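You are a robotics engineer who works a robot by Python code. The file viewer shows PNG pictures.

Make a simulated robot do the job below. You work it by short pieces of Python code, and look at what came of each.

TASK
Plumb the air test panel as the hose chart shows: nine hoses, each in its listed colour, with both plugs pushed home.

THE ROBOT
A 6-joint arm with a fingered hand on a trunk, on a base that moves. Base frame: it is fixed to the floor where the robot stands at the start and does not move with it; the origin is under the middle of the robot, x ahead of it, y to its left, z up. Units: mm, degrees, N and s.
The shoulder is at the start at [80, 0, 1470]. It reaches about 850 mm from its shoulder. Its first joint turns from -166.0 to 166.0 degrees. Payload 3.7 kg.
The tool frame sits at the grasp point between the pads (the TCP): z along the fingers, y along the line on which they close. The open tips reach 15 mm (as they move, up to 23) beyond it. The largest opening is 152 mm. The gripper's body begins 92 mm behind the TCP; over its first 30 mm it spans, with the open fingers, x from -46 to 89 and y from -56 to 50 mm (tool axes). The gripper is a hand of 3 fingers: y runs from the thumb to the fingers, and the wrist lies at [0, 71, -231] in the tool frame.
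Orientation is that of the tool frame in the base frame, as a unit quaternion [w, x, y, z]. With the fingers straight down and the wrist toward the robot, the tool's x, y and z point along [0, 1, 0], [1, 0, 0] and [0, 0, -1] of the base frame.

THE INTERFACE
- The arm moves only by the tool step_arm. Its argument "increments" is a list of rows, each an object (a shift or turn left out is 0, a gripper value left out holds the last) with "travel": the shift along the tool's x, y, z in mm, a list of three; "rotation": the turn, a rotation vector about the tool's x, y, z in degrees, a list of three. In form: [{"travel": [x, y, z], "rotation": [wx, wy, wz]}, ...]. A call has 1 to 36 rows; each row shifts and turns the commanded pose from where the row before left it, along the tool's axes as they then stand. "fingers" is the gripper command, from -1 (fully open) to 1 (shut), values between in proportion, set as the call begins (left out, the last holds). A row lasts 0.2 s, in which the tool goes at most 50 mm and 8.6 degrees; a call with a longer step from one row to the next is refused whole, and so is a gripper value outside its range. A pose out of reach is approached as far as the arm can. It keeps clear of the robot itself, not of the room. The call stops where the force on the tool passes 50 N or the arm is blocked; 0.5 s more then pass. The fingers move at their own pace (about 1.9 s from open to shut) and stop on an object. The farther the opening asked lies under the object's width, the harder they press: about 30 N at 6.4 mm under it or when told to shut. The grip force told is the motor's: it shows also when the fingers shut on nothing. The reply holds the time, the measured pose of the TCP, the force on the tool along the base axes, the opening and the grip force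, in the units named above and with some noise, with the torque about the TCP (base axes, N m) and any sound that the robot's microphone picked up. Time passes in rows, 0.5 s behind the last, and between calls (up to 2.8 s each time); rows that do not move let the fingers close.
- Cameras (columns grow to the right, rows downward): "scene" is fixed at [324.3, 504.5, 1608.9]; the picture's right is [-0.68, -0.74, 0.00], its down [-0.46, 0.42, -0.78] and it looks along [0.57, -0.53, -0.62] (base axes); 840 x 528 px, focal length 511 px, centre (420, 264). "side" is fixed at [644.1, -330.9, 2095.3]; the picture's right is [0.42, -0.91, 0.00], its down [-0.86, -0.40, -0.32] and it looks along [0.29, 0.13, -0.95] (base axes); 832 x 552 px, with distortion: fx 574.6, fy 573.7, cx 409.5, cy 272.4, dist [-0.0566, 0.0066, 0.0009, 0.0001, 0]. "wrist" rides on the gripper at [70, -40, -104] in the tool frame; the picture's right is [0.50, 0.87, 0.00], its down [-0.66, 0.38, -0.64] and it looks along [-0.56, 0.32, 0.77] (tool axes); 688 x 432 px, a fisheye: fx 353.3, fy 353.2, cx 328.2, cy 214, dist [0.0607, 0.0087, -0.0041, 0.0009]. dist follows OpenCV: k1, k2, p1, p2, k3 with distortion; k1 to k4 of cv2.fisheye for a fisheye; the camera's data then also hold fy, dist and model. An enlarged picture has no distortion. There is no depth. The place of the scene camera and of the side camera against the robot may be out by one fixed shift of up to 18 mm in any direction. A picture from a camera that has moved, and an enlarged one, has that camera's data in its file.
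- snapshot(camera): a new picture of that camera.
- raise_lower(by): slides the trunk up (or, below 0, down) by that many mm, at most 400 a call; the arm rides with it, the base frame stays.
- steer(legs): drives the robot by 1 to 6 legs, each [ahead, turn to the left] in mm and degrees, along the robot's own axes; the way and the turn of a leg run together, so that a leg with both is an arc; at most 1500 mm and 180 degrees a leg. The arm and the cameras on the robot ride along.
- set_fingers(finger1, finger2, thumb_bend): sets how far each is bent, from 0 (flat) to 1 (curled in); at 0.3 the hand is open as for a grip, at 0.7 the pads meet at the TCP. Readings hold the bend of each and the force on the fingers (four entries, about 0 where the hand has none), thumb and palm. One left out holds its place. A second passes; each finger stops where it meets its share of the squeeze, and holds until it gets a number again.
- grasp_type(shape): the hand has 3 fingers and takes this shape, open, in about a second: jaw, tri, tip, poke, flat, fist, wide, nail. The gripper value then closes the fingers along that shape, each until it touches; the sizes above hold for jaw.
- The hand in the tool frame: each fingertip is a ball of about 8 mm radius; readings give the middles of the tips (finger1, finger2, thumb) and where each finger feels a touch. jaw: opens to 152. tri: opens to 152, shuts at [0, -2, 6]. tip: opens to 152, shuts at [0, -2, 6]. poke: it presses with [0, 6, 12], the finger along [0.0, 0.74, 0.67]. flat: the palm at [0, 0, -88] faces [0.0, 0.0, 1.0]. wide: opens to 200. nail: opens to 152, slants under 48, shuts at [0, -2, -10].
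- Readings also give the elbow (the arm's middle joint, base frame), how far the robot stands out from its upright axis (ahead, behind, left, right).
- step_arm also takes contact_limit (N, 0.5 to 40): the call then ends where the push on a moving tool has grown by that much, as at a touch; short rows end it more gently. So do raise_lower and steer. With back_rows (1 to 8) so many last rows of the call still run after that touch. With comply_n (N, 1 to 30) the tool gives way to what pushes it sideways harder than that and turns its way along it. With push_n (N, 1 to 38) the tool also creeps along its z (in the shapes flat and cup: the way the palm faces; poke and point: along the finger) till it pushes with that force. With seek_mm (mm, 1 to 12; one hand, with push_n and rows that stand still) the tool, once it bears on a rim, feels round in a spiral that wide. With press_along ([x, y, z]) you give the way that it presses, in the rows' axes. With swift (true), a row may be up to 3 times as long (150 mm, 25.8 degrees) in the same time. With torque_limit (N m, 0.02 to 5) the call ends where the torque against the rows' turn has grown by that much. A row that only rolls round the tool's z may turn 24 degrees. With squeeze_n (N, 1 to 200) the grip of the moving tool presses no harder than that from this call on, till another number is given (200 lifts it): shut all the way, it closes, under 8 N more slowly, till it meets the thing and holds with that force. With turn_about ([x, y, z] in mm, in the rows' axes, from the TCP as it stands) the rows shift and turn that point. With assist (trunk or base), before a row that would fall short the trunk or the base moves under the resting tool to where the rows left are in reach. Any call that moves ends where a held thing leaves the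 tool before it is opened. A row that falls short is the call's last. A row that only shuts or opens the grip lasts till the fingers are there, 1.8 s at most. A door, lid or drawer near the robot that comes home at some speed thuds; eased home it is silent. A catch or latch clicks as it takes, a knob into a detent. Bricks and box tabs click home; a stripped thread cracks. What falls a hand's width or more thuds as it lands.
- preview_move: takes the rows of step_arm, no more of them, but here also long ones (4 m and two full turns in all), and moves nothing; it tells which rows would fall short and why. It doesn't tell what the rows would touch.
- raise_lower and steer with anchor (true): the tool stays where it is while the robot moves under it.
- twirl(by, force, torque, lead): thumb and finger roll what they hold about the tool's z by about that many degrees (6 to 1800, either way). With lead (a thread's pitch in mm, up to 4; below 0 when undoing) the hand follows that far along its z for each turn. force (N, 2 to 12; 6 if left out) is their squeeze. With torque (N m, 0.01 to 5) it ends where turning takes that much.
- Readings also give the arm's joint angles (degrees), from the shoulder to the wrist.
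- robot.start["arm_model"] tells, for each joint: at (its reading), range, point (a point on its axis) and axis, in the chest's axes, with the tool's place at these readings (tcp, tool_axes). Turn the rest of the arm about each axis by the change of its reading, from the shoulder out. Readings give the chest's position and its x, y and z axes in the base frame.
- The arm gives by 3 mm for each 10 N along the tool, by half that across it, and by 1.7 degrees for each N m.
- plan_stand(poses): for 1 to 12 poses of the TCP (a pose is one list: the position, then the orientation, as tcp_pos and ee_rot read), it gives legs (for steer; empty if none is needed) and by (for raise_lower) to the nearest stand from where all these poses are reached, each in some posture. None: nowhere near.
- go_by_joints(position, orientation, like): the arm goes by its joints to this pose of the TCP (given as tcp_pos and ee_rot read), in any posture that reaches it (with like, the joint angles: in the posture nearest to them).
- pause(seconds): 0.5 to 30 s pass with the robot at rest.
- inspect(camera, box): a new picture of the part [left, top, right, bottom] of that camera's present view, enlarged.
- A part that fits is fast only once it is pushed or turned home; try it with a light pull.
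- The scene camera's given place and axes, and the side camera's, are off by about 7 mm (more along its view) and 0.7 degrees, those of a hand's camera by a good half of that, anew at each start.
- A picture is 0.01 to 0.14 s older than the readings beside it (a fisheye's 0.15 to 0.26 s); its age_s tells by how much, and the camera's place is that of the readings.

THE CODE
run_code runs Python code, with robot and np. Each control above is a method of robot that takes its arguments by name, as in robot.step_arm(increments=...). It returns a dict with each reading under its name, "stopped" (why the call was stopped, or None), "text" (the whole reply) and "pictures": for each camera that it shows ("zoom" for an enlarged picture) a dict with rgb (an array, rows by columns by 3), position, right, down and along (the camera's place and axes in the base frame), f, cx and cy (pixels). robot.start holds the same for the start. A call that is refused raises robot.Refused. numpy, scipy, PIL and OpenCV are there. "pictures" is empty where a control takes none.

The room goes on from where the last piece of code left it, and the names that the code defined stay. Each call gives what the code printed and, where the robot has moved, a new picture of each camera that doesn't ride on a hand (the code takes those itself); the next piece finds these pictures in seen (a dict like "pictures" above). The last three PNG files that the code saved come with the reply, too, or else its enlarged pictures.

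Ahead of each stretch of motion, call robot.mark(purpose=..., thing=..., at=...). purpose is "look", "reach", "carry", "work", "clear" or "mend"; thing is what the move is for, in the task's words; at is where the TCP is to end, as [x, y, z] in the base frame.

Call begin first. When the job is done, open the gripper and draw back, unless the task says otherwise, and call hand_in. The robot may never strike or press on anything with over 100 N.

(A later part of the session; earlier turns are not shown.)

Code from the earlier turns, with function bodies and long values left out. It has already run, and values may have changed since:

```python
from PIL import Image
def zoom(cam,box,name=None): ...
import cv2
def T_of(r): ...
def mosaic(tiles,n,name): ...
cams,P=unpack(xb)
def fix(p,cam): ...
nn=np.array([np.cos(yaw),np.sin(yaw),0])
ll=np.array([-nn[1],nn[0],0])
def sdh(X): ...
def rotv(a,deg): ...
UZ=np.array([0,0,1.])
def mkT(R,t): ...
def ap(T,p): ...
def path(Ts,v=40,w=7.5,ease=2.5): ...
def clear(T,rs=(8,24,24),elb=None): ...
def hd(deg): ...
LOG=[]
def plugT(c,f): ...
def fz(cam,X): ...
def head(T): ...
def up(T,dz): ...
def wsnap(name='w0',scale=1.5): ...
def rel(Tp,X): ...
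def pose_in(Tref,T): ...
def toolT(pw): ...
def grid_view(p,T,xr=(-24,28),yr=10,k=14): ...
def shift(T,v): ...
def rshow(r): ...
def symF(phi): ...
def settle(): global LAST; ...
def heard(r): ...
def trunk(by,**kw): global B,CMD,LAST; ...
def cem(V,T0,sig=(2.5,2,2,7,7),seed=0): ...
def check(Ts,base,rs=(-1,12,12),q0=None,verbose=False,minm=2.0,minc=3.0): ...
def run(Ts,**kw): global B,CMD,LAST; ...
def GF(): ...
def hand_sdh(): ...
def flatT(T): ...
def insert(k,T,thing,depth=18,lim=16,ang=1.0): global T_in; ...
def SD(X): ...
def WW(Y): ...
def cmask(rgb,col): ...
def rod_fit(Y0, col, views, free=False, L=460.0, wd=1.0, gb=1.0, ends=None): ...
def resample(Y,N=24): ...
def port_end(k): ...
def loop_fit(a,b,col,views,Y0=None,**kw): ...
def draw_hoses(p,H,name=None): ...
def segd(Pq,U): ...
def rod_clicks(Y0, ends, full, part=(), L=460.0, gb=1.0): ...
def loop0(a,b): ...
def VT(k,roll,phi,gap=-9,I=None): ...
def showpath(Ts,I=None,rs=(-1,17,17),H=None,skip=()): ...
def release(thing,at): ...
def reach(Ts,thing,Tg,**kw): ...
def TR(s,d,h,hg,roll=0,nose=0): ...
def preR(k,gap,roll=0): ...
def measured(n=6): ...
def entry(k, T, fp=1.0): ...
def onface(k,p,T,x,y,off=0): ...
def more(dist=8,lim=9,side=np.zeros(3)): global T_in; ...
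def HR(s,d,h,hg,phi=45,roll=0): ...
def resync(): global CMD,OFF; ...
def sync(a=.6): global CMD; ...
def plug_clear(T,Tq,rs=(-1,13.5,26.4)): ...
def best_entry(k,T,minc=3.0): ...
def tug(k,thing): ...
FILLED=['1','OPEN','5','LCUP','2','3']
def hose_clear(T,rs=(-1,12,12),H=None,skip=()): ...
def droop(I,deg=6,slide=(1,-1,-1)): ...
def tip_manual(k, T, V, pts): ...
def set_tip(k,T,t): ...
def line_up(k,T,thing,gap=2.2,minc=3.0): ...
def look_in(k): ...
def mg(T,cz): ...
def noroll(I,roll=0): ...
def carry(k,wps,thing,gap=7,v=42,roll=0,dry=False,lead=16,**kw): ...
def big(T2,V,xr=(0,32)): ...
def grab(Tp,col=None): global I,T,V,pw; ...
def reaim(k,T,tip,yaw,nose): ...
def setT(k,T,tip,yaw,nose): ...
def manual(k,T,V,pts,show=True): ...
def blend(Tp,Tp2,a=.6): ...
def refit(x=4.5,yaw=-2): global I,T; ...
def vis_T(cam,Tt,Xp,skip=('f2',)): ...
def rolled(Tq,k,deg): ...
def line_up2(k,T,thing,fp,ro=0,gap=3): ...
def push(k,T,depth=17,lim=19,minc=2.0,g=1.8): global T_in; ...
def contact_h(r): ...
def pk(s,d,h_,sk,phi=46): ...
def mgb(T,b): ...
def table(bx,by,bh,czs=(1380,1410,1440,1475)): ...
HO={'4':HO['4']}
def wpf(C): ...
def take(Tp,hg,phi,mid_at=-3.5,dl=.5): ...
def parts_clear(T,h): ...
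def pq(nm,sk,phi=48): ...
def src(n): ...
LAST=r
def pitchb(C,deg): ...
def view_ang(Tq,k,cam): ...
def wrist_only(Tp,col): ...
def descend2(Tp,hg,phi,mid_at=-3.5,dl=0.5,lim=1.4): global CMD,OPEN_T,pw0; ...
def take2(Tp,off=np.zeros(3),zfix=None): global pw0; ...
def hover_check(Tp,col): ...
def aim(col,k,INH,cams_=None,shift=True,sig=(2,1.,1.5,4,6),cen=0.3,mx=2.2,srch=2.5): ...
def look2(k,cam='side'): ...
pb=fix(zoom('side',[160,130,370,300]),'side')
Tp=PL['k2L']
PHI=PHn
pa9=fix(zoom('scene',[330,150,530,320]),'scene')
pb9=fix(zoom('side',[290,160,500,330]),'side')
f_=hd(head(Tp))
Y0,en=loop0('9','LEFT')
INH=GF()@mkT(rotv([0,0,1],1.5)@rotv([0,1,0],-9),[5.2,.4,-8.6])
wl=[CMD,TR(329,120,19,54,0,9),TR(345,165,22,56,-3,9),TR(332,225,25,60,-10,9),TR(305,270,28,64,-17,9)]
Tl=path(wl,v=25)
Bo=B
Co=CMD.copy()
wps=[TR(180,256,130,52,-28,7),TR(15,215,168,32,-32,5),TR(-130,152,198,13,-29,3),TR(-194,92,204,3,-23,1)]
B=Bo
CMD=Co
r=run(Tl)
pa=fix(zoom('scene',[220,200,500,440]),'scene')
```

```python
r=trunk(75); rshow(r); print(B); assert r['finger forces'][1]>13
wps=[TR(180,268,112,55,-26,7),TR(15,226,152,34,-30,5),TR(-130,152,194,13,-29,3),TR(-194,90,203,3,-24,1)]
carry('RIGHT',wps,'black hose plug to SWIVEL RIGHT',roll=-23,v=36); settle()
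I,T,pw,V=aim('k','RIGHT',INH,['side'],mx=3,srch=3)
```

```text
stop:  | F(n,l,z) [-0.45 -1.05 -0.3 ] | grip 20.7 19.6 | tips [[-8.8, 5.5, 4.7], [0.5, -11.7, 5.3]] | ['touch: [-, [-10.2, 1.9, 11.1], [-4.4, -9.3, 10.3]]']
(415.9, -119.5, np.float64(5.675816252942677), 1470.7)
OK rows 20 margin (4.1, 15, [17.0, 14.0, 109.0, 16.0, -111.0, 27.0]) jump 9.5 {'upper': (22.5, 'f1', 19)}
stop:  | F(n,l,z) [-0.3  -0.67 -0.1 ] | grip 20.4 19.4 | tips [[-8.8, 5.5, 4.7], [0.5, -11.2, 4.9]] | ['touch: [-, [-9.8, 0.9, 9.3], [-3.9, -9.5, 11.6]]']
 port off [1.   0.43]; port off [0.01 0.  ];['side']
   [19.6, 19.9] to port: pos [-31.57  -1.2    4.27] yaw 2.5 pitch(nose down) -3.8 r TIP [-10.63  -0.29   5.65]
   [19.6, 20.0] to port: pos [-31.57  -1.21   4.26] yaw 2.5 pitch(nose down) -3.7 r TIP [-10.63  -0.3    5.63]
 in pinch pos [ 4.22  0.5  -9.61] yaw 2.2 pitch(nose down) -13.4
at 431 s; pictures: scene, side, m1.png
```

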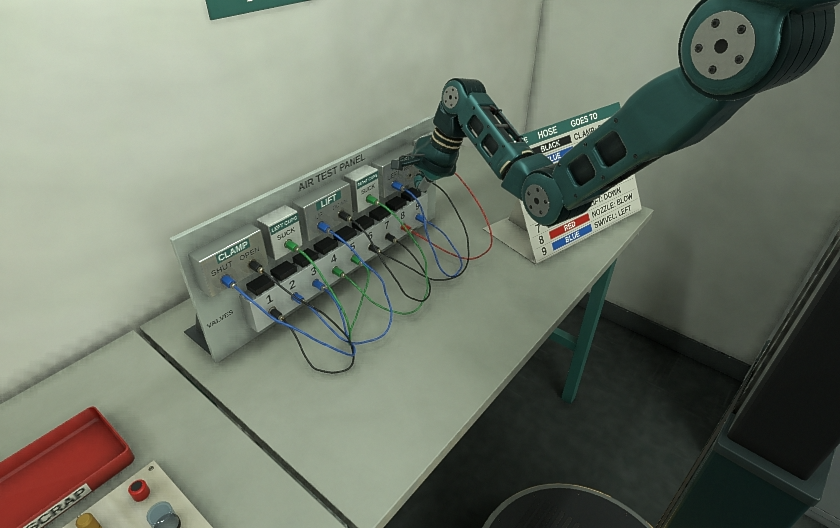

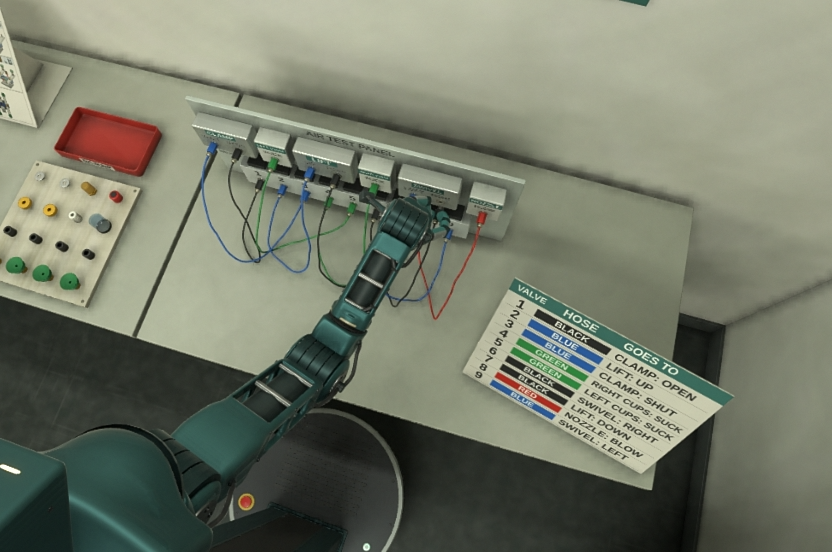

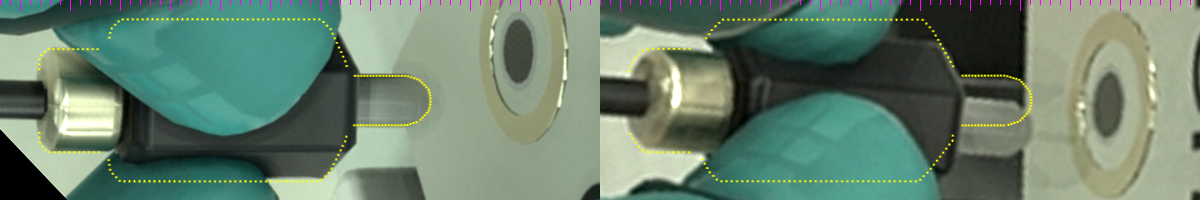

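```python
Tm=tip_manual('RIGHT',T,V,[(431,100,519,52),(432,123,508,104)]); Tk=plugT(P['RIGHT'],nn)
nut=ap(T,[-15,0,0]); tip=ap(Tm,[21,0,0]); f=(tip-nut)/np.linalg.norm(tip-nut); T2=setT('RIGHT',T,rel(Tk,tip),np.degrees(np.arctan2(f@ll,f@nn)),np.degrees(np.arcsin(f[2])))
T3,sc=cem(V,T2,(.6,.4,.4,1.5,1.5),0); print(sc,pose_in(Tk,T2),pose_in(Tk,T3),rel(Tk,ap(T3,[21,0,0])))
I=np.linalg.inv(toolT(pw))@T3; print(pose_in(GF(),I))
mosaic([grid_view(p,T3,xr=(-22,38),yr=10,k=10) for p in V],2,'m1')
```

```text
tip [-9.54 -2.55  3.9 ] [0.05, 0.05]
[18.4, 19.8] pos [-30.54  -2.16   3.55] yaw -1.1 pitch(nose down) -1.0 roll -23.1 pos [-30.48  -2.35   3.73] yaw -2.3 pitch(nose down) -0.8 roll -23.1 [-9.5  -3.21  4.05]
pos [  5.46  -0.31 -10.38] yaw -1.1 pitch(nose down) -8.8 roll 1.2
at 431 s; pictures: m1.png
```

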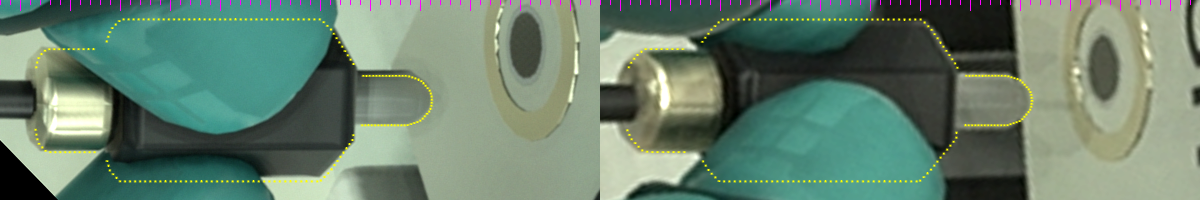

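```python
INH=I; T=setT('RIGHT',T3,[-9.5,-3.0,3.1],-2.0,0.8)
line_up('RIGHT',T,'the black plug',gap=2.8); settle(); I,T,pw,V=aim('k','RIGHT',INH,['side'],mx=3,srch=3,sig=(1.5,1,1.5,2,2))
Image.fromarray(np.hstack([grid_view(p,T,xr=(12,32),yr=9,k=24) for p in V])).save('m2.png')
```

```text
pitch err -0.1 yaw err 2.2 side shift 0.0
fp 1 ((4.6, 'f1'), 'upper') margin 12.9 {'9': (-1, 'th', 440), 'PLEFT': (7, 'th')}
stop:  | F(n,l,z) [ 0.14 -0.42  0.1 ] | grip 20.4 19.5 | tips [[-8.8, 5.5, 4.7], [0.5, -11.2, 4.9]] | ['touch: [-, [-10.1, 1.2, 10.5], [-4.0, -9.2, 11.5]]']
 port off [0.22 0.84]; port off [-0.02 -0.01];['side']
   [16.4, 22.4] to port: pos [-24.16   0.76  -0.19] yaw -0.2 pitch(nose down) 0.8 r TIP [-3.16  0.67 -0.47]
   [16.4, 22.4] to port: pos [-24.18   0.78  -0.18] yaw -0.2 pitch(nose down) 0.7 r TIP [-3.18  0.72 -0.45]
 in pinch pos [ 5.99  0.18 -9.45] yaw -0.6 pitch(nose down) -8.4
at 432 s; pictures: scene, side, m1.png, m2.png
```

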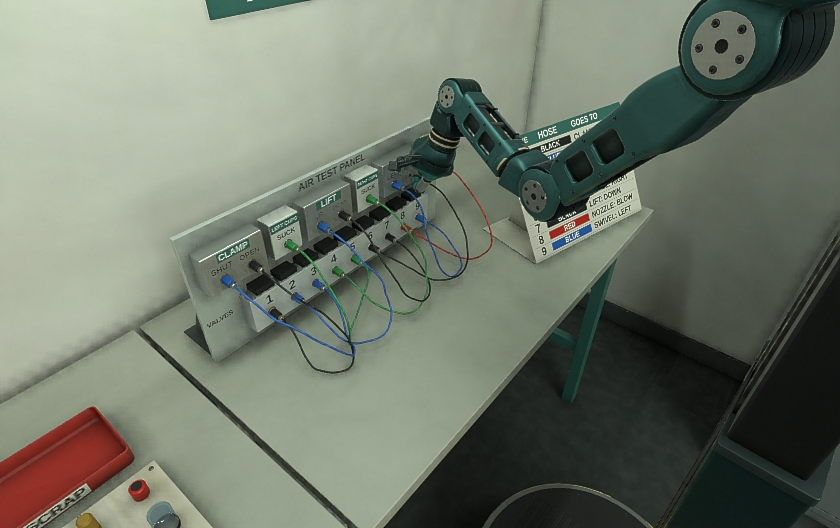

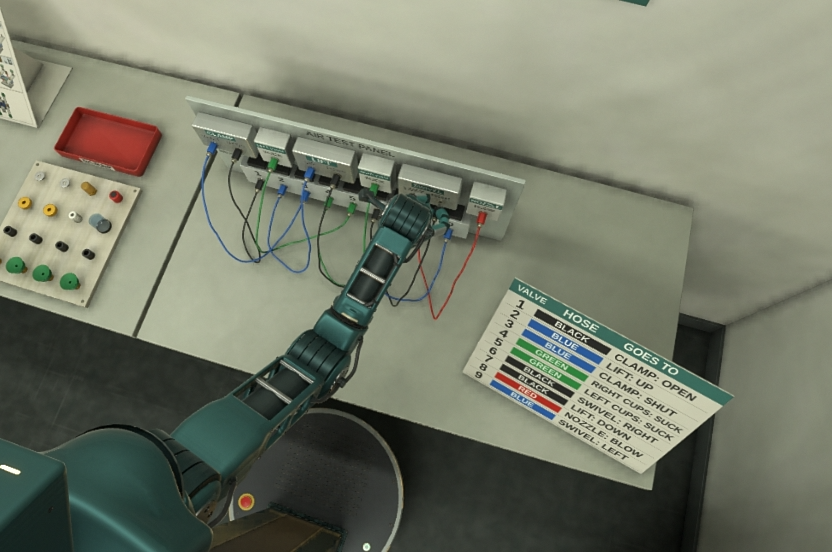

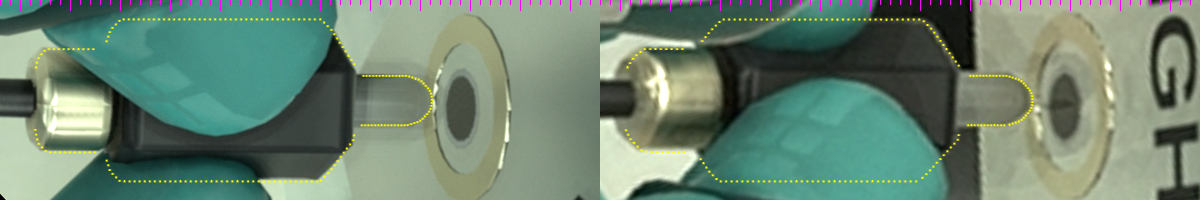

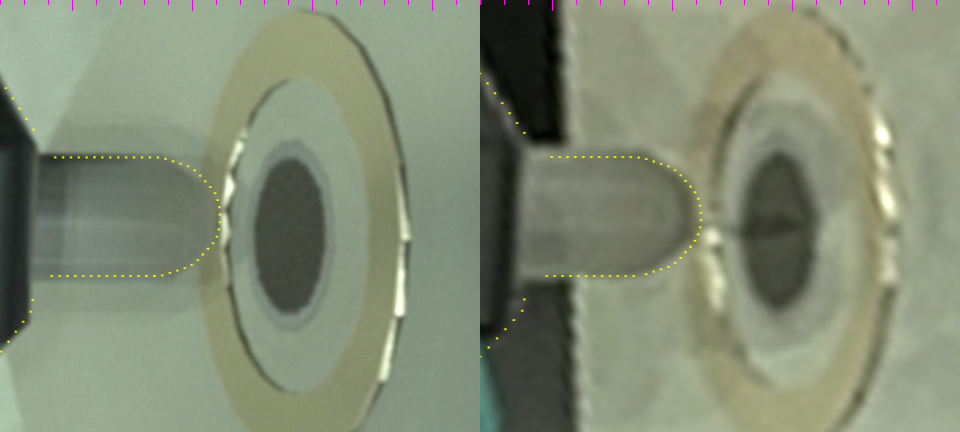

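```python
T=setT('RIGHT',T,[-3.15,0.7,-0.4],-0.2,-0.5); ok=push('RIGHT',T,depth=17,lim=19,minc=3.0); print(ok); settle(); look2('RIGHT')
```

```text
pitch err -0.5 yaw err 0.0 side shift 0.0
fp 1 ((5.8, 'f1'), 'upper') margin 12.9 {'9': (0, 'th', 440), 'PLEFT': (7, 'th')}
stop:  | F(n,l,z) [-10.8  -0.7   2.2] | grip 20.8 18.8 | tips [[-10.6, 5.5, 5.3], [0.5, -11.2, 4.9]] | ['touch: [-, [-10.2, 2.1, 9.6], [-3.8, -8.9, 11.6]]', 'heard: snap']
f1 force 0.0 tip depth by TCP 10.6
True
at 436 s; pictures: scene, side, m1.png
```

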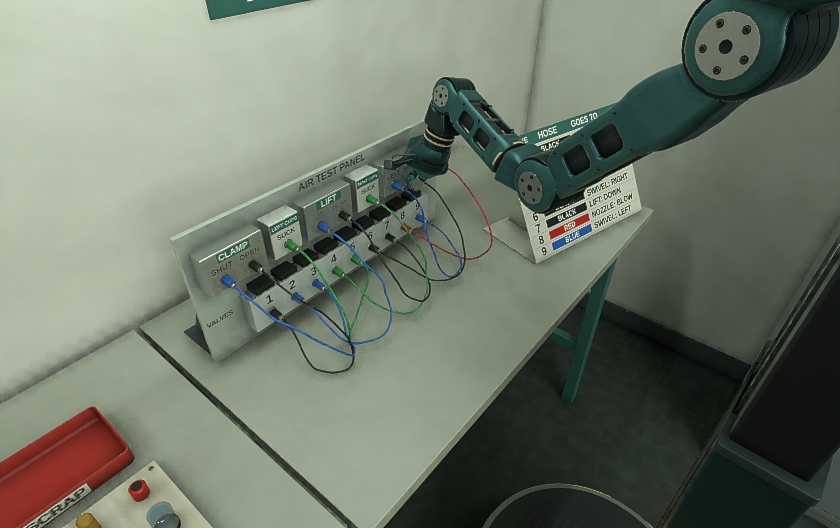

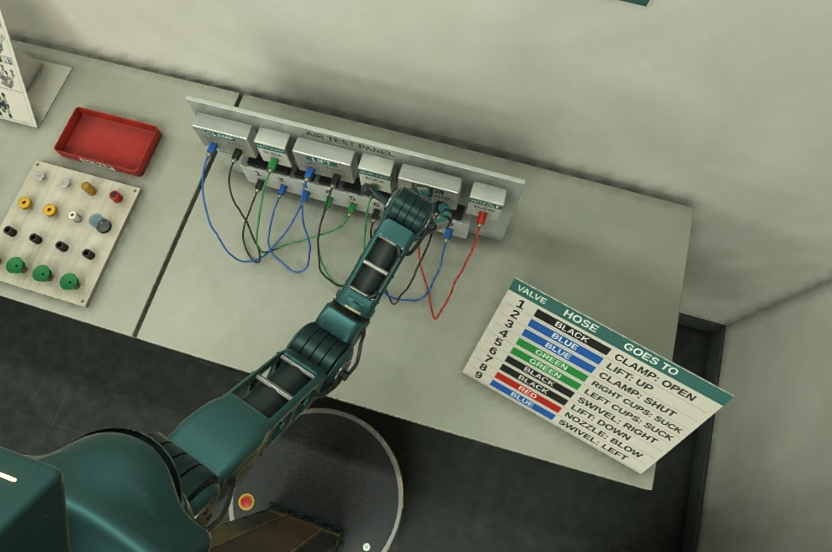

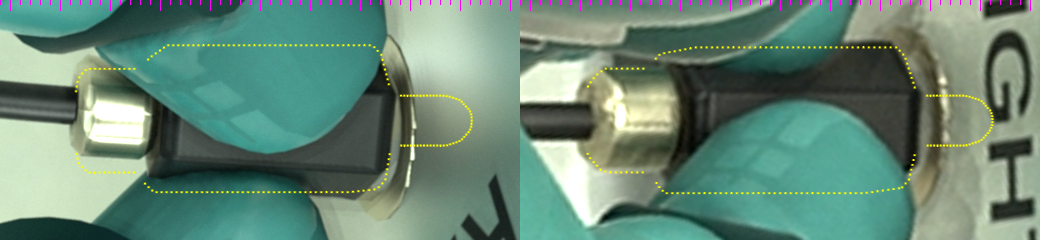

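```python
ok=tug('RIGHT','the black plug'); rshow(LAST); FILLED.append('RIGHT'); look2('RIGHT')
HO['6']=resample([port_end('6'),[-60,90,45],[-100,160,25],[-160,185,60],[-190,150,135],[-194,85,185],port_end('RIGHT')])
C0=T_of(LAST); Tq=C0@symF(PHI); u=Tq[:3,2]
wp=[C0,shift(C0,u*13-nn*8),HR(-180,90,226,-6,53,-26),HR(-178,185,232,-22,58,-28),HR(-185,275,225,-45,62,-25)]
Ts=path(wp); showpath(Ts); check(Ts,B,(-1,17,17))
```

```text
pull 3.2 N, moved -1.7 []
holds True
stop:  | F(n,l,z) [ 4.33 -0.81 -0.6 ] | grip 21.7 20.7 | tips [[-10.6, 5.5, 5.3], [0.5, -11.2, 4.9]] | ['mean force: [3.27, -0.45, 0.3]', 'touch: [-, [-10.5, 1.9, 9.8], [-4.5, -9.1, 11.0]]']
[-187.   19.  213.] -3 m 13 ((11.2, 'f2'), 'upper') {'9': (2, 'th', 446), '6': (12, 'f2', 460), 'PLEFT': (6, 'th'), 'PRIGHT': (3, 'f2')}
[-183.   39.  222.] -3 m 10 ((31.0, 'f2'), 'upper') {'9': (11, 'th', 440), 'PRIGHT': (14, 'f2')}
[-181.   73.  225.] -3 m 14 ((65.7, 'f2'), 'upper') {}
[-179.  112.  228.] -7 m 16 ((105.8, 'f2'), 'upper') {}
[-178.  151.  231.] -12 m 17 ((146.6, 'f2'), 'upper') {}
[-178.  191.  232.] -19 m 17 ((159.3, 'f2'), 'chart') {}
[-180.  225.  231.] -26 m 12 ((166.5, 'f2'), 'chart') {}
[-183.  254.  228.] -33 m 8 ((173.8, 'f2'), 'chart') {}
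[-184.  270.  226.] -38 m 6 ((178.9, 'f2'), 'chart') {}
[-185.  275.  225.] -39 m 5 ((180.6, 'f2'), 'chart') {}
OK rows 10 margin (5.6, 9, [2.0, -15.0, 135.0, -9.0, -86.0, 71.0]) jump 13.6 {'upper': (11.2, 'f2', 0)}
at 437 s; pictures: scene, side, m1.png
```

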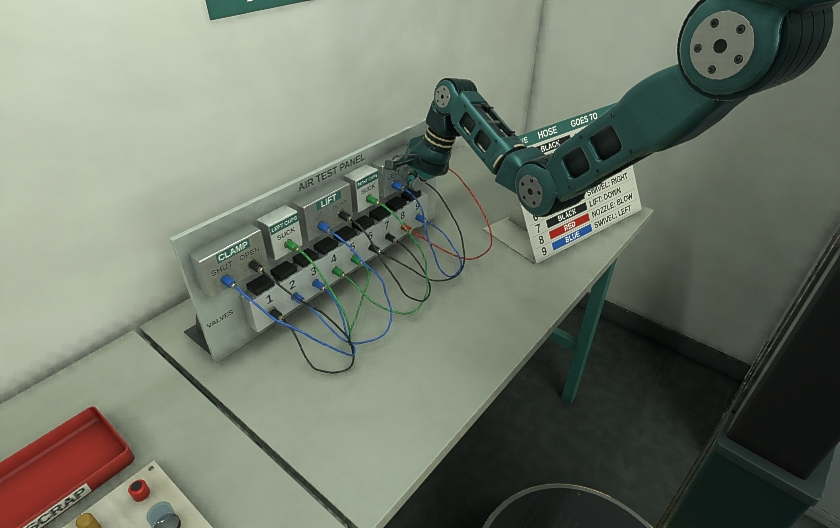

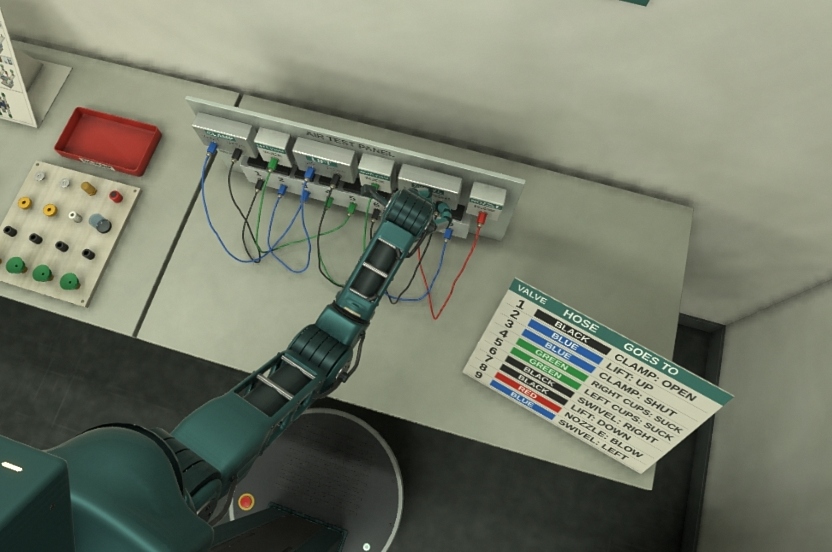

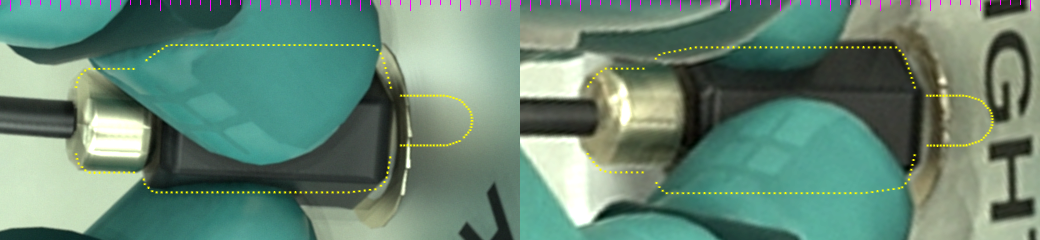

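```python
wp[-1]=HR(-185,265,232,-42,62,-25)
release('the black plug in RIGHT',wp[-1]); sync()
wp[0]=CMD; wp[1]=shift(CMD,u*13-nn*8); Ts=path(wp,v=34); assert check(Ts,B,(-1,17,17))
OPN=np.array([[73,42,6],[-73,42,6],[0,-84,6],[-70,42,-40],[0,-88,-40],[-40,25,8],[0,-50,12]],float); HH=np.vstack([resample(h,70) for h in HO.values()])
cl=[round(float(np.linalg.norm(SD(ap(t,OPN))[:,None]-HH[None],axis=2).min()-13)) for t in Ts]; print(cl)
i0=next(i for i in range(len(Ts)) if min(cl[i:])>25 and sdh(Ts[i][:3,3])[1]>150); print(i0,len(Ts))
r=run(Ts[:i0+1]); rshow(r)
r=run(Ts[i0+1:]+Ts[-1:]*3,fingers=-1); rshow(r); print(r['finger_gap'],r['shape'],sdh(T_of(r)[:3,3]))
```

```text
stop:  | F(n,l,z) [-0.25 -1.78  1.  ] | grip 1.1 0.1 | tips [[-13.0, 7.5, 6.4], [-0.2, -25.8, 1.2]] | ['mean force: [1.01, -0.4, 0.2]', 'touch: [-, [-11.0, 0.9, 9.8], -]']
sync [-2.1 -1.4  0.7] [-0.3 -0.  -0. ] F [ 0.  -1.8  1. ]
OK rows 11 margin (6.8, 10, [4.0, -14.0, 136.0, -7.0, -88.0, 67.0]) jump 12.6 {'upper': (12.6, 'f1', 0)}
[13, 0, -3, 6, 26, 47, 61, 77, 88, 94, 96]
5 11
stop:  | F(n,l,z) [ 0.57 -0.28  0.1 ] | grip 0.1 0.0 | tips [[-12.8, 7.5, 6.6], [0.3, -24.7, 1.2]] | []
stop:  | F(n,l,z) [-0.25 -0.37  0.2 ] | grip 0.0 0.0 | tips [[-73.6, 40.5, 6.5], [-0.1, -84.2, 6.2]] | ['mean force: [-0.01, 0.18, -0.18]']
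150.5 jaw [-180.42  264.64  240.7 ]
at 441 s; pictures: scene, side
```

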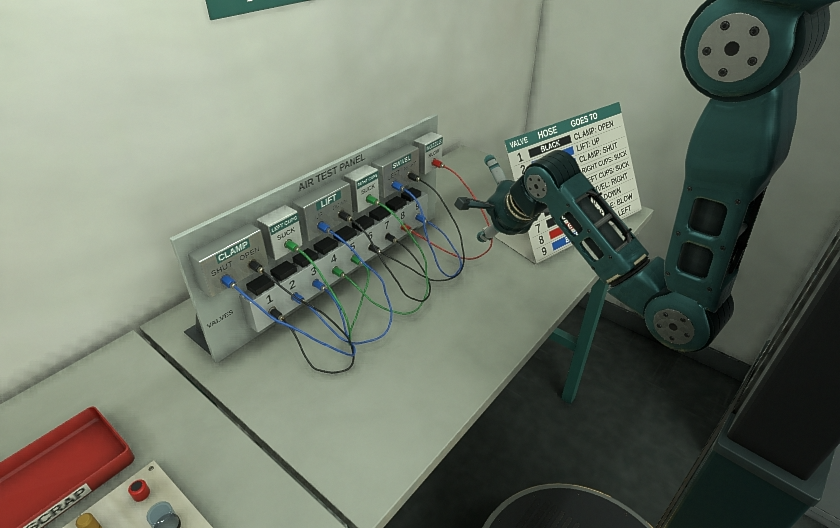

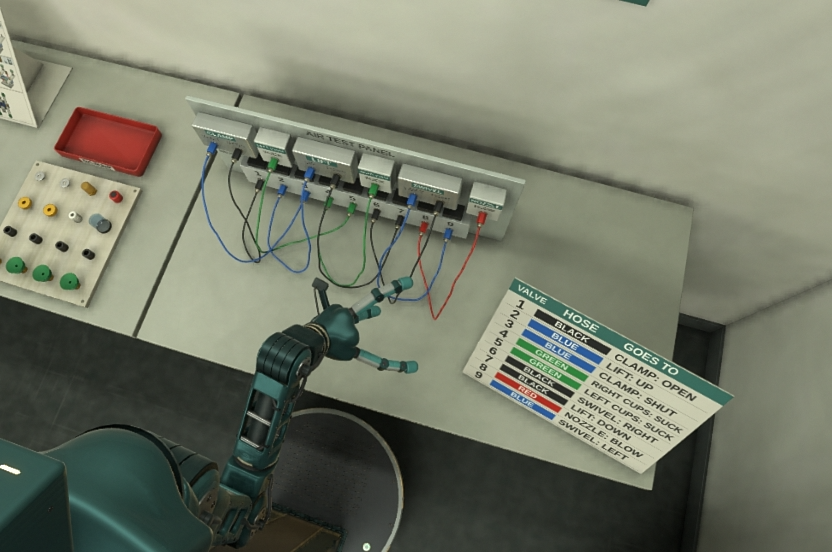

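```python
tiles=[]
for k in ['1','2','3','4','5','6','7','8','9','SHUT','OPEN','LCUP','UP','DOWN','RCUP','LEFT','RIGHT','BLOW']:
    Tk=plugT(P[k]-11.4*nn,nn); t=np.hstack([grid_view(fz(c,P[k]),Tk,xr=(-21,19),yr=11,k=6) for c in('side','scene')]).copy(); cv2.putText(t,k,(4,26),0,.6,(255,0,0),2); tiles.append(t)
mosaic(tiles,3,'m1')
a=zoom('side',[180,110,520,335])['rgb']; b=zoom('scene',[160,110,520,385])['rgb']
Image.fromarray(np.hstack([a[:528],b[:528]])).save('s0.png')
Image.fromarray(zoom('side',[450,270,745,480])['rgb']).save('s1.png')
print(len([l for r in LOG for l in heard(r)]),set(l for r in LOG for l in heard(r)))
```

```text
18 {'heard: snap'}
at 441 s; pictures: m1.png, s0.png, s1.png
```

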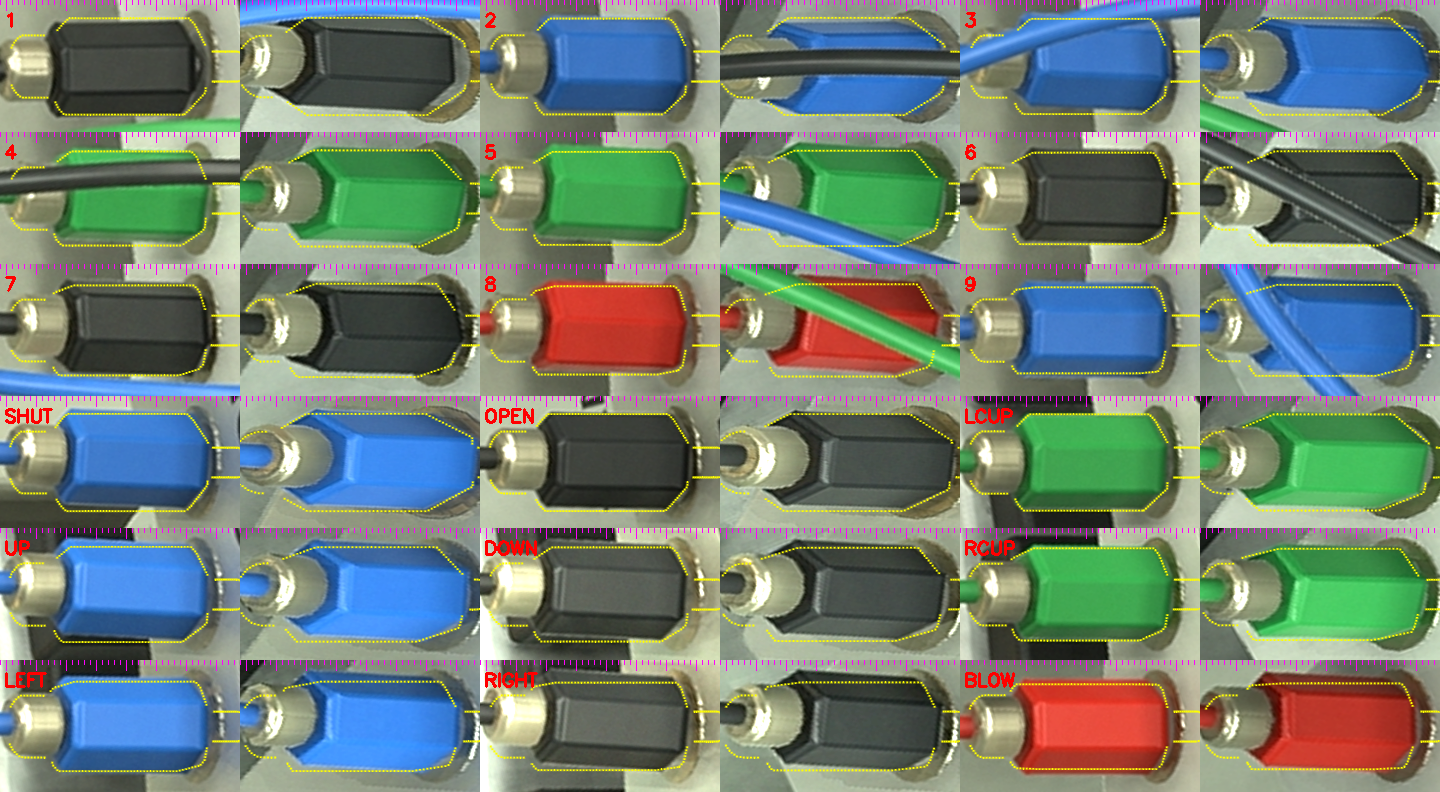

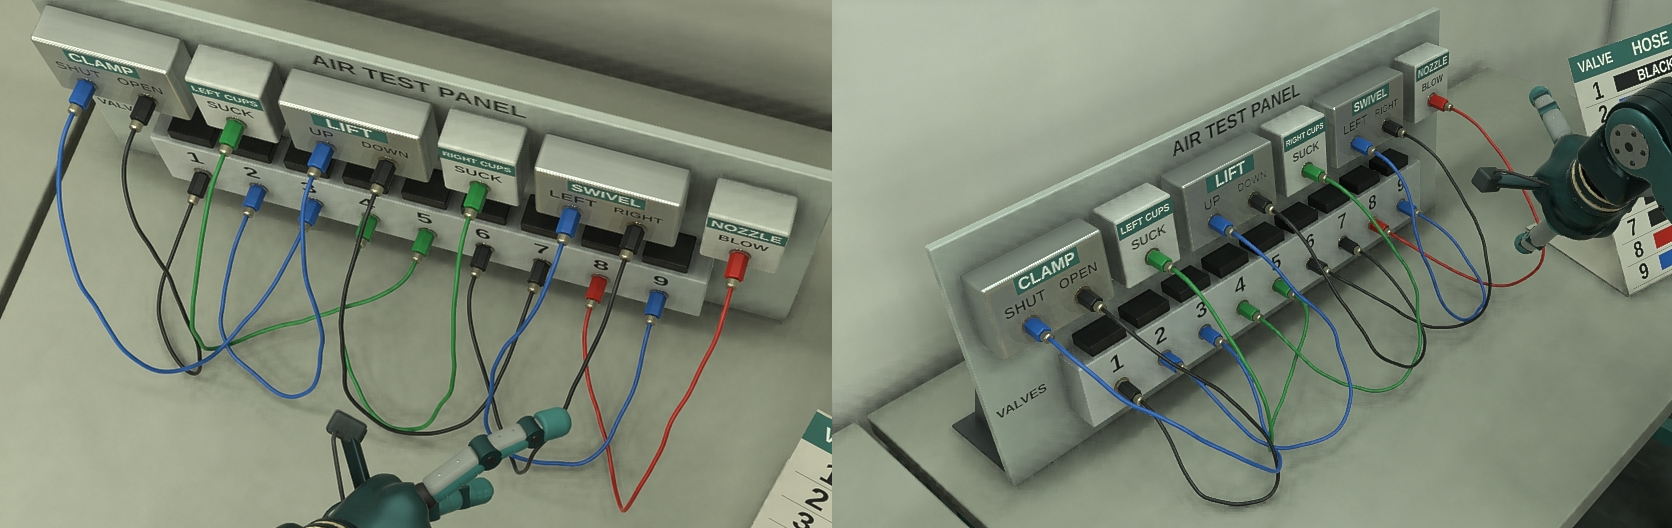

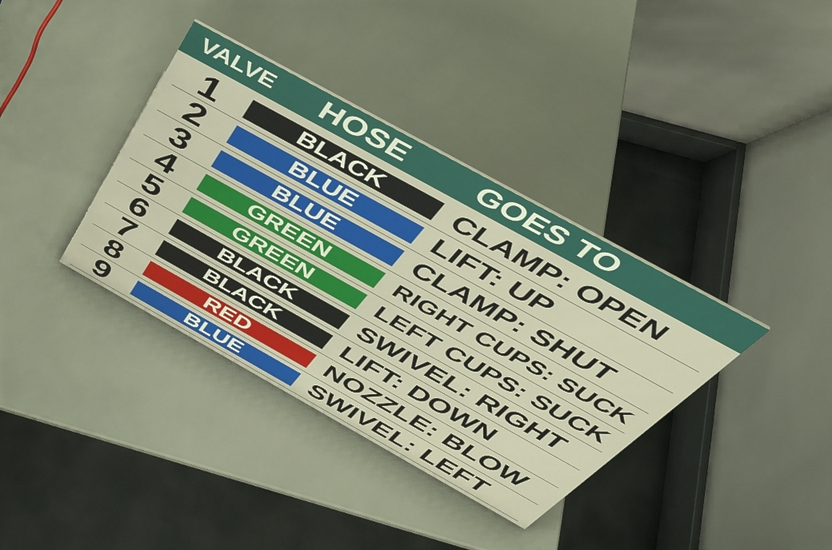

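```python
def tl(p,k): return grid_view(p,plugT(P[k]-11.4*nn,nn),xr=(-21,19),yr=11,k=12)
r1=np.hstack([tl(fz('side',P['1']),'1'),tl(fz('scene',P['1']),'1'),tl(pb,'1')])
r2=np.hstack([tl(fz('side',P['2']),'2'),tl(fz('scene',P['3']),'3'),tl(pb,'2')])
r3=np.hstack([tl(fz('side',P['LCUP']),'LCUP'),tl(fz('scene',P['LCUP']),'LCUP'),tl(pa,'1')])
Image.fromarray(np.vstack([r1,r2,r3])).save('m1.png')
i=[n for n,r in enumerate(LOG) if heard(r)][0]
for r in LOG[i-2:i+5]: print(r['time_s'],sdh(np.array(r['tcp_pos'])).round(1),(np.array(r['ft_force'])@np.array([nn,ll,UZ]).T).round(1),r['finger forces'],heard(r),r['stopped'])
```

```text
26.1 [224.1  35.8  91.2] [ 0.4  0.1 -1. ] [0.1, 20.9, 0.0, 0.0, 20.4, 0.1] [] None
27.7 [221.1  22.1  89.5] [-0.6  0.3  0. ] [0.1, 20.8, 0.1, 0.0, 20.4, 0.1] [] None
30.1 [222.8  10.3  89.2] [-11.5   1.1   1.1] [0.1, 19.9, 0.2, 0.0, 22.8, 0.0] ['heard: snap'] None
31.4 [222.1  11.1  90.7] [ 8.   1.4 -2.2] [0.0, 19.5, 0.0, 0.0, 21.0, 0.0] [] None
32.7 [222.6  16.4  90.9] [ 0.1 -0.7 -0.1] [0.0, 0.6, 0.0, 0.0, 0.0, 0.1] [] None
36.5 [-118.9  102.7   47.7] [ 0.1 -0.3  0.2] [0.0, 0.0, 0.0, 0.1, 0.1, 0.1] [] None
39.3 [-118.8   96.2   20.7] [-2.  -0.5  7. ] [0.0, 0.1, 0.0, 0.0, 0.6, 0.1] [] None
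at 441 s; pictures: m1.png
```

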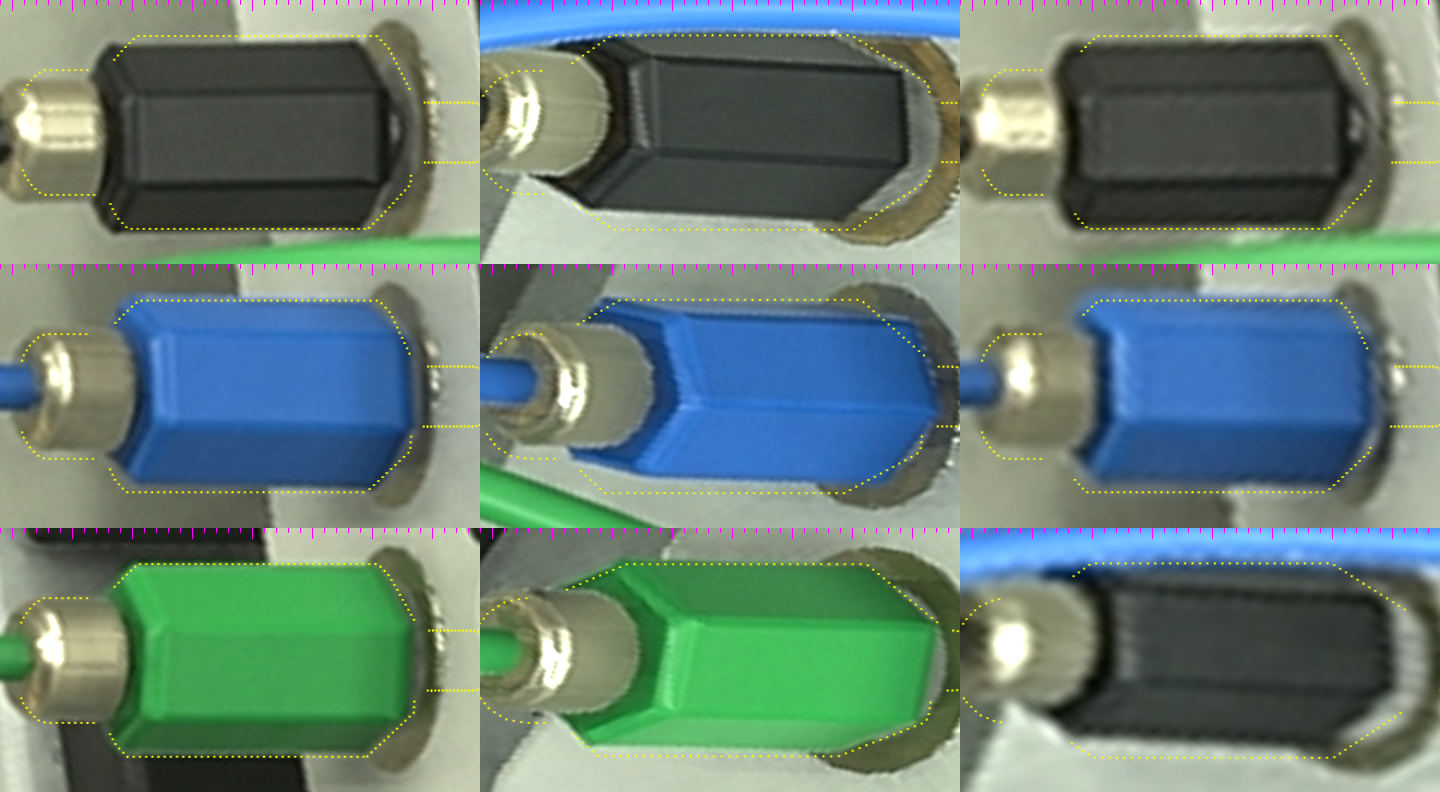

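```python
print([(n,list(r['pictures'].keys())) for n,r in enumerate(LOG) if r.get('pictures')][:12], sum(1 for r in LOG if r.get('pictures')), len(LOG))
cands=[(n,v) for n,v in globals().items() if isinstance(v,dict) and 'rgb' in v and 'position' in v]
print([(n,v['rgb'].shape,round(v['f'])) for n,v in cands])
```

```text
[] 0 226
[('p', (550, 832, 3), 3418), ('pS1', (528, 840, 3), 1686), ('pS2', (528, 840, 3), 1587), ('pw', (432, 688, 3), 353), ('pz', (688, 688, 3), 1039), ('ps', (552, 832, 3), 575), ('pc', (528, 840, 3), 511), ('p0', (552, 832, 3), 575), ('WP1', (432, 688, 3), 353), ('WP2', (432, 688, 3), 353), ('WP3', (432, 688, 3), 353), ('z1', (688, 688, 3), 1310), ('WP4', (432, 688, 3), 353), ('va', (528, 840, 3), 1498), ('vb', (550, 832, 3), 1960), ('vw', (432, 688, 3), 353), ('pf', (432, 688, 3), 353), ('pw0', (432, 688, 3), 353), ('pw_', (432, 688, 3), 353), ('p_', (432, 688, 3), 353), ('p6', (528, 840, 3), 3065), ('p8', (528, 840, 3), 3065), ('p5', (550, 832, 3), 3406), ('ps_', (552, 832, 3), 575), ('pa', (528, 840, 3), 1124), ('pb', (550, 832, 3), 1831), ('pa9', (528, 840, 3), 1587), ('pb9', (550, 832, 3), 1849)]
at 441 s; pictures: none, as the robot has not moved
```

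```python
tiles=[]
for n in('va','vb','pS1','pS2','ps','pc'):
    try:
        t=tl(globals()[n],'1').copy(); cv2.putText(t,n,(4,30),0,.8,(255,0,0),2); tiles.append(t)
    except Exception as e: print(n,e)
mosaic(tiles,3,'m1')
pa=fix(zoom('scene',[200,245,440,425]),'scene'); pb=fix(zoom('side',[160,130,370,300]),'side')
Image.fromarray(np.hstack([draw_hoses(pa,[HO[k] for k in '3152'])[:528],draw_hoses(pb,[HO[k] for k in '3152'])[:528]])).save('s0.png')
```

```text
at 441 s; pictures: m1.png, s0.png
```

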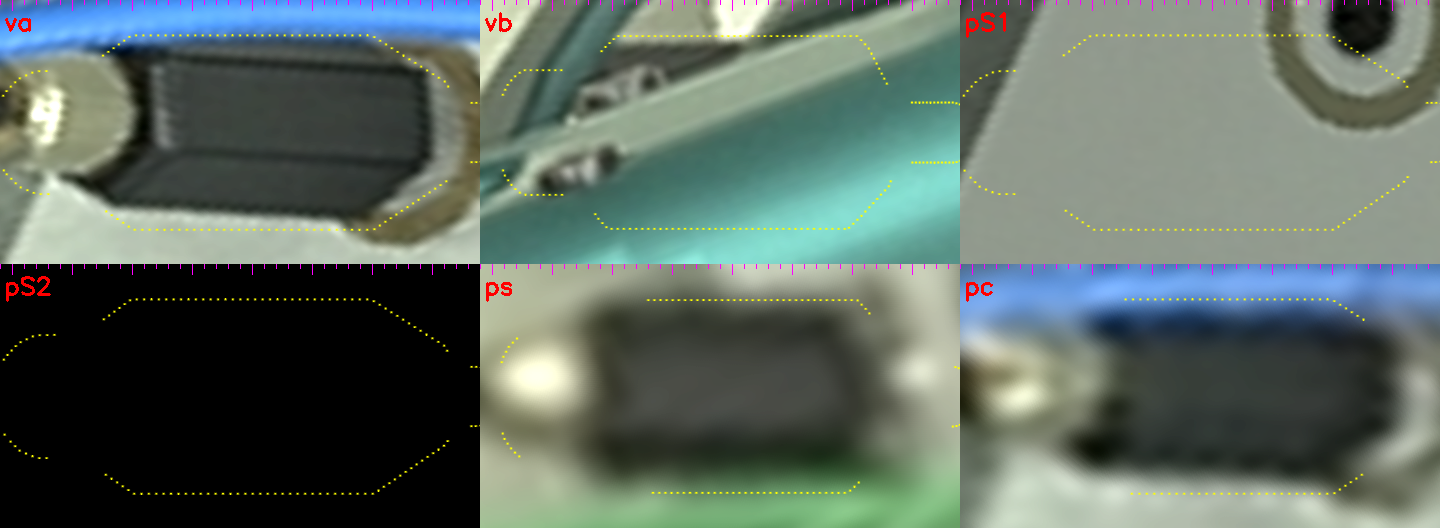

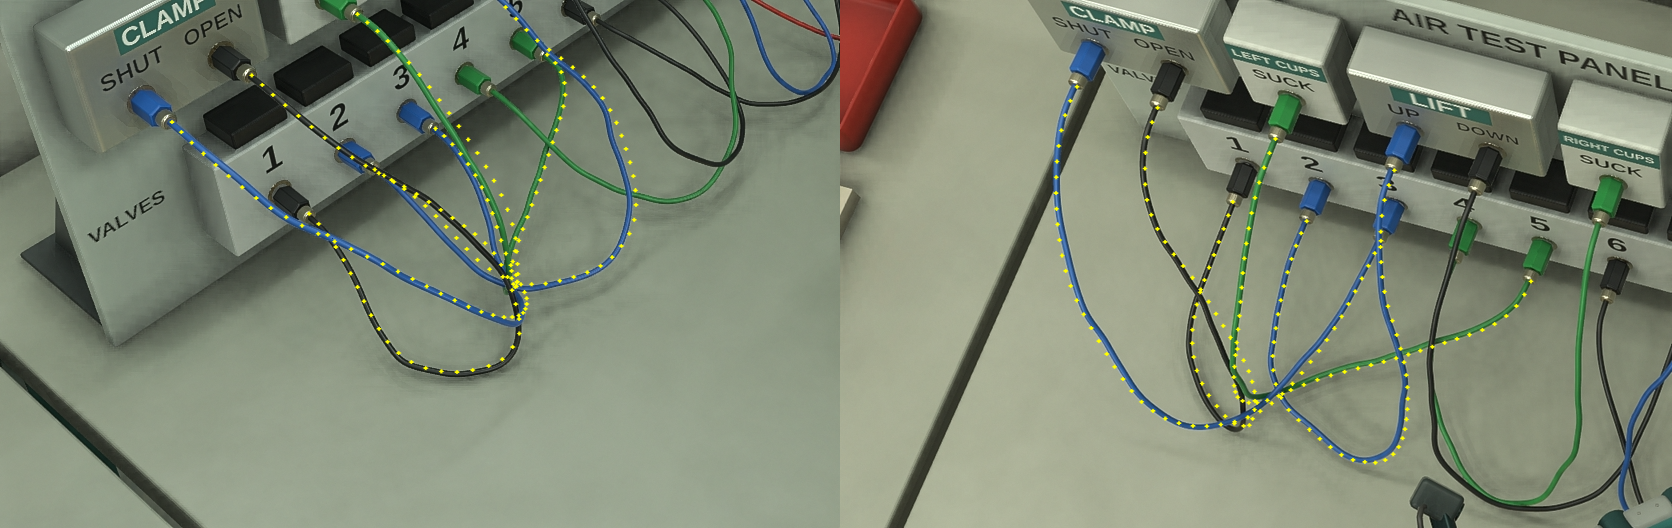

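```python
print([(r['time_s'],round(float(np.array(LOG[n+1].get('mean force',LOG[n+1]['ft_force']))@nn),1),round(float(np.array(LOG[n+2].get('mean force',LOG[n+2]['ft_force']))@nn),1)) for n,r in enumerate(LOG[:-2]) if heard(r)])
Bo=B
for ph in(48,58,68):
  PHI=ph; INH=symF(ph)@mkT(np.eye(3),[5,0,-1.5])
  for ro in(-75,-65,-55,-45,-35,-20,0,20):
    Tq=preR('1',-9.6,ro); ms=[mg(Tq,cz) for cz in(1380,1410,1440,1471)]
    c=clear(Tq,(-1,14,20))
    print(ph,ro,ms,sorted((v,n) for n,v in c.items())[:2],{n:v for n,v in hose_clear(Tq,(-1,14,20)).items() if v[0]<8 and n!='P1'})
```

```text
[(30.1, 6.7, 1.7), (50.7, 4.0, 0.9), (113.7, 4.1, 1.4), (130.3, 5.8, 1.4), (147.9, 4.3, 2.3), (165.2, 4.3, 1.1), (181.7, 4.5, 1.3), (211.5, 3.7, 1.2), (227.5, 4.4, 1.6), (246.2, 4.7, 1.5), (273.8, 2.4, 1.1), (304.8, 5.6, 1.1), (325.1, 2.9, 0.8), (343.4, 2.6, 0.5), (364.5, 4.7, 1.4), (388.0, 3.7, 0.8), (407.2, 4.5, 1.2), (435.0, 3.2, 0.9)]
48 -75 [None, None, None, None] [((7.2, 'f2'), 'manif'), ((16.2, 'cam'), 'table')] {}
48 -65 [None, None, None, None] [((7.2, 'f2'), 'manif'), ((23.3, 'th'), 'table')] {}
48 -55 [None, None, None, None] [((7.2, 'f2'), 'manif'), ((27.8, 'f1'), 'solen')] {'3': (-7, 'palm', 360)}
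48 -45 [None, None, None, None] [((7.2, 'f2'), 'manif'), ((22.1, 'f1'), 'solen')] {'3': (-25, 'palm', 360)}
48 -35 [25, None, None, None] [((7.2, 'f2'), 'manif'), ((18.3, 'f1'), 'solen')] {'3': (-42, 'palm', 360), '1': (-4, 'palm', 386)}
48 -20 [45, 37, 25, None] [((7.2, 'f2'), 'manif'), ((16.4, 'f1'), 'solen')] {'3': (-22, 'palm', 353), '1': (-14, 'palm', 360)}
48 0 [49, 49, 40, 28] [((7.2, 'f2'), 'manif'), ((16.4, 'f1'), 'solen')] {'3': (-19, 'cam', 420), '1': (-18, 'palm', 380)}
48 20 [47, 47, 39, 25] [((7.2, 'f2'), 'manif'), ((16.4, 'f1'), 'solen')] {'2': (-4, 'f2', 33), '1': (-10, 'palm', 386), '5': (-18, 'palm', 366)}
58 -75 [None, None, None, None] [((7.1, 'f2'), 'manif'), ((13.2, 'cam'), 'table')] {}
58 -65 [None, None, None, None] [((7.1, 'f2'), 'manif'), ((19.4, 'th'), 'table')] {'3': (5, 'flange', 333)}
58 -55 [None, None, None, None] [((7.1, 'f2'), 'manif'), ((25.1, 'th'), 'table')] {'3': (-9, 'palm', 333)}
58 -45 [24, None, None, None] [((7.1, 'f2'), 'manif'), ((30.4, 'f1'), 'solen')] {'3': (-24, 'palm', 333)}
58 -35 [39, 28, 4, None] [((7.1, 'f2'), 'manif'), ((27.7, 'f1'), 'solen')] {'3': (-35, 'palm', 333), '1': (-3, 'palm', 366)}
58 -20 [51, 44, 34, 16] [((7.1, 'f2'), 'manif'), ((26.6, 'f1'), 'solen')] {'3': (-27, 'palm', 326), '1': (-10, 'palm', 360)}
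58 0 [46, 46, 43, 31] [((7.1, 'f2'), 'manif'), ((26.6, 'f1'), 'solen')] {'2': (5, 'f2', 33), '3': (-22, 'cam', 393), '1': (-13, 'palm', 360)}
58 20 [42, 43, 41, 26] [((7.1, 'f2'), 'manif'), ((26.6, 'f1'), 'solen')] {'2': (-3, 'f2', 40), '1': (-13, 'palm', 380), '5': (-12, 'palm', 346)}
68 -75 [None, None, None, None] [((7.1, 'f2'), 'manif'), ((9.4, 'cam'), 'table')] {'3': (6, 'flange', 306), '1': (-1, 'th', 73)}
68 -65 [None, None, None, None] [((7.1, 'f2'), 'manif'), ((15.6, 'th'), 'table')] {'3': (-5, 'flange', 306), '1': (5, 'th', 73)}
68 -55 [23, None, None, None] [((7.1, 'f2'), 'manif'), ((19.9, 'th'), 'table')] {'3': (-17, 'flange', 313)}
68 -45 [37, 24, None, None] [((7.1, 'f2'), 'manif'), ((25.5, 'th'), 'table')] {'3': (-23, 'flange', 313), '1': (7, 'palm', 353)}
68 -35 [46, 36, 21, None] [((7.1, 'f2'), 'manif'), ((32.3, 'th'), 'table')] {'3': (-30, 'palm', 306), '1': (-2, 'palm', 353)}
68 -20 [46, 46, 35, 17] [((7.1, 'f2'), 'manif'), ((36.2, 'f1'), 'solen')] {'3': (-29, 'palm', 300), '1': (-12, 'palm', 340)}
68 0 [41, 42, 41, 26] [((7.1, 'f2'), 'manif'), ((36.2, 'f1'), 'solen')] {'2': (0, 'f2', 40), '3': (-16, 'cam', 373), '1': (-14, 'palm', 373)}
68 20 [39, 40, 36, 16] [((7.1, 'f2'), 'manif'), ((36.2, 'f1'), 'solen')] {'2': (1, 'f2', 53), '3': (5, 'palm', 280), '1': (-14, 'palm', 326), '5': (-7, 'palm', 320)}
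at 441 s; pictures: none, as the robot has not moved
```

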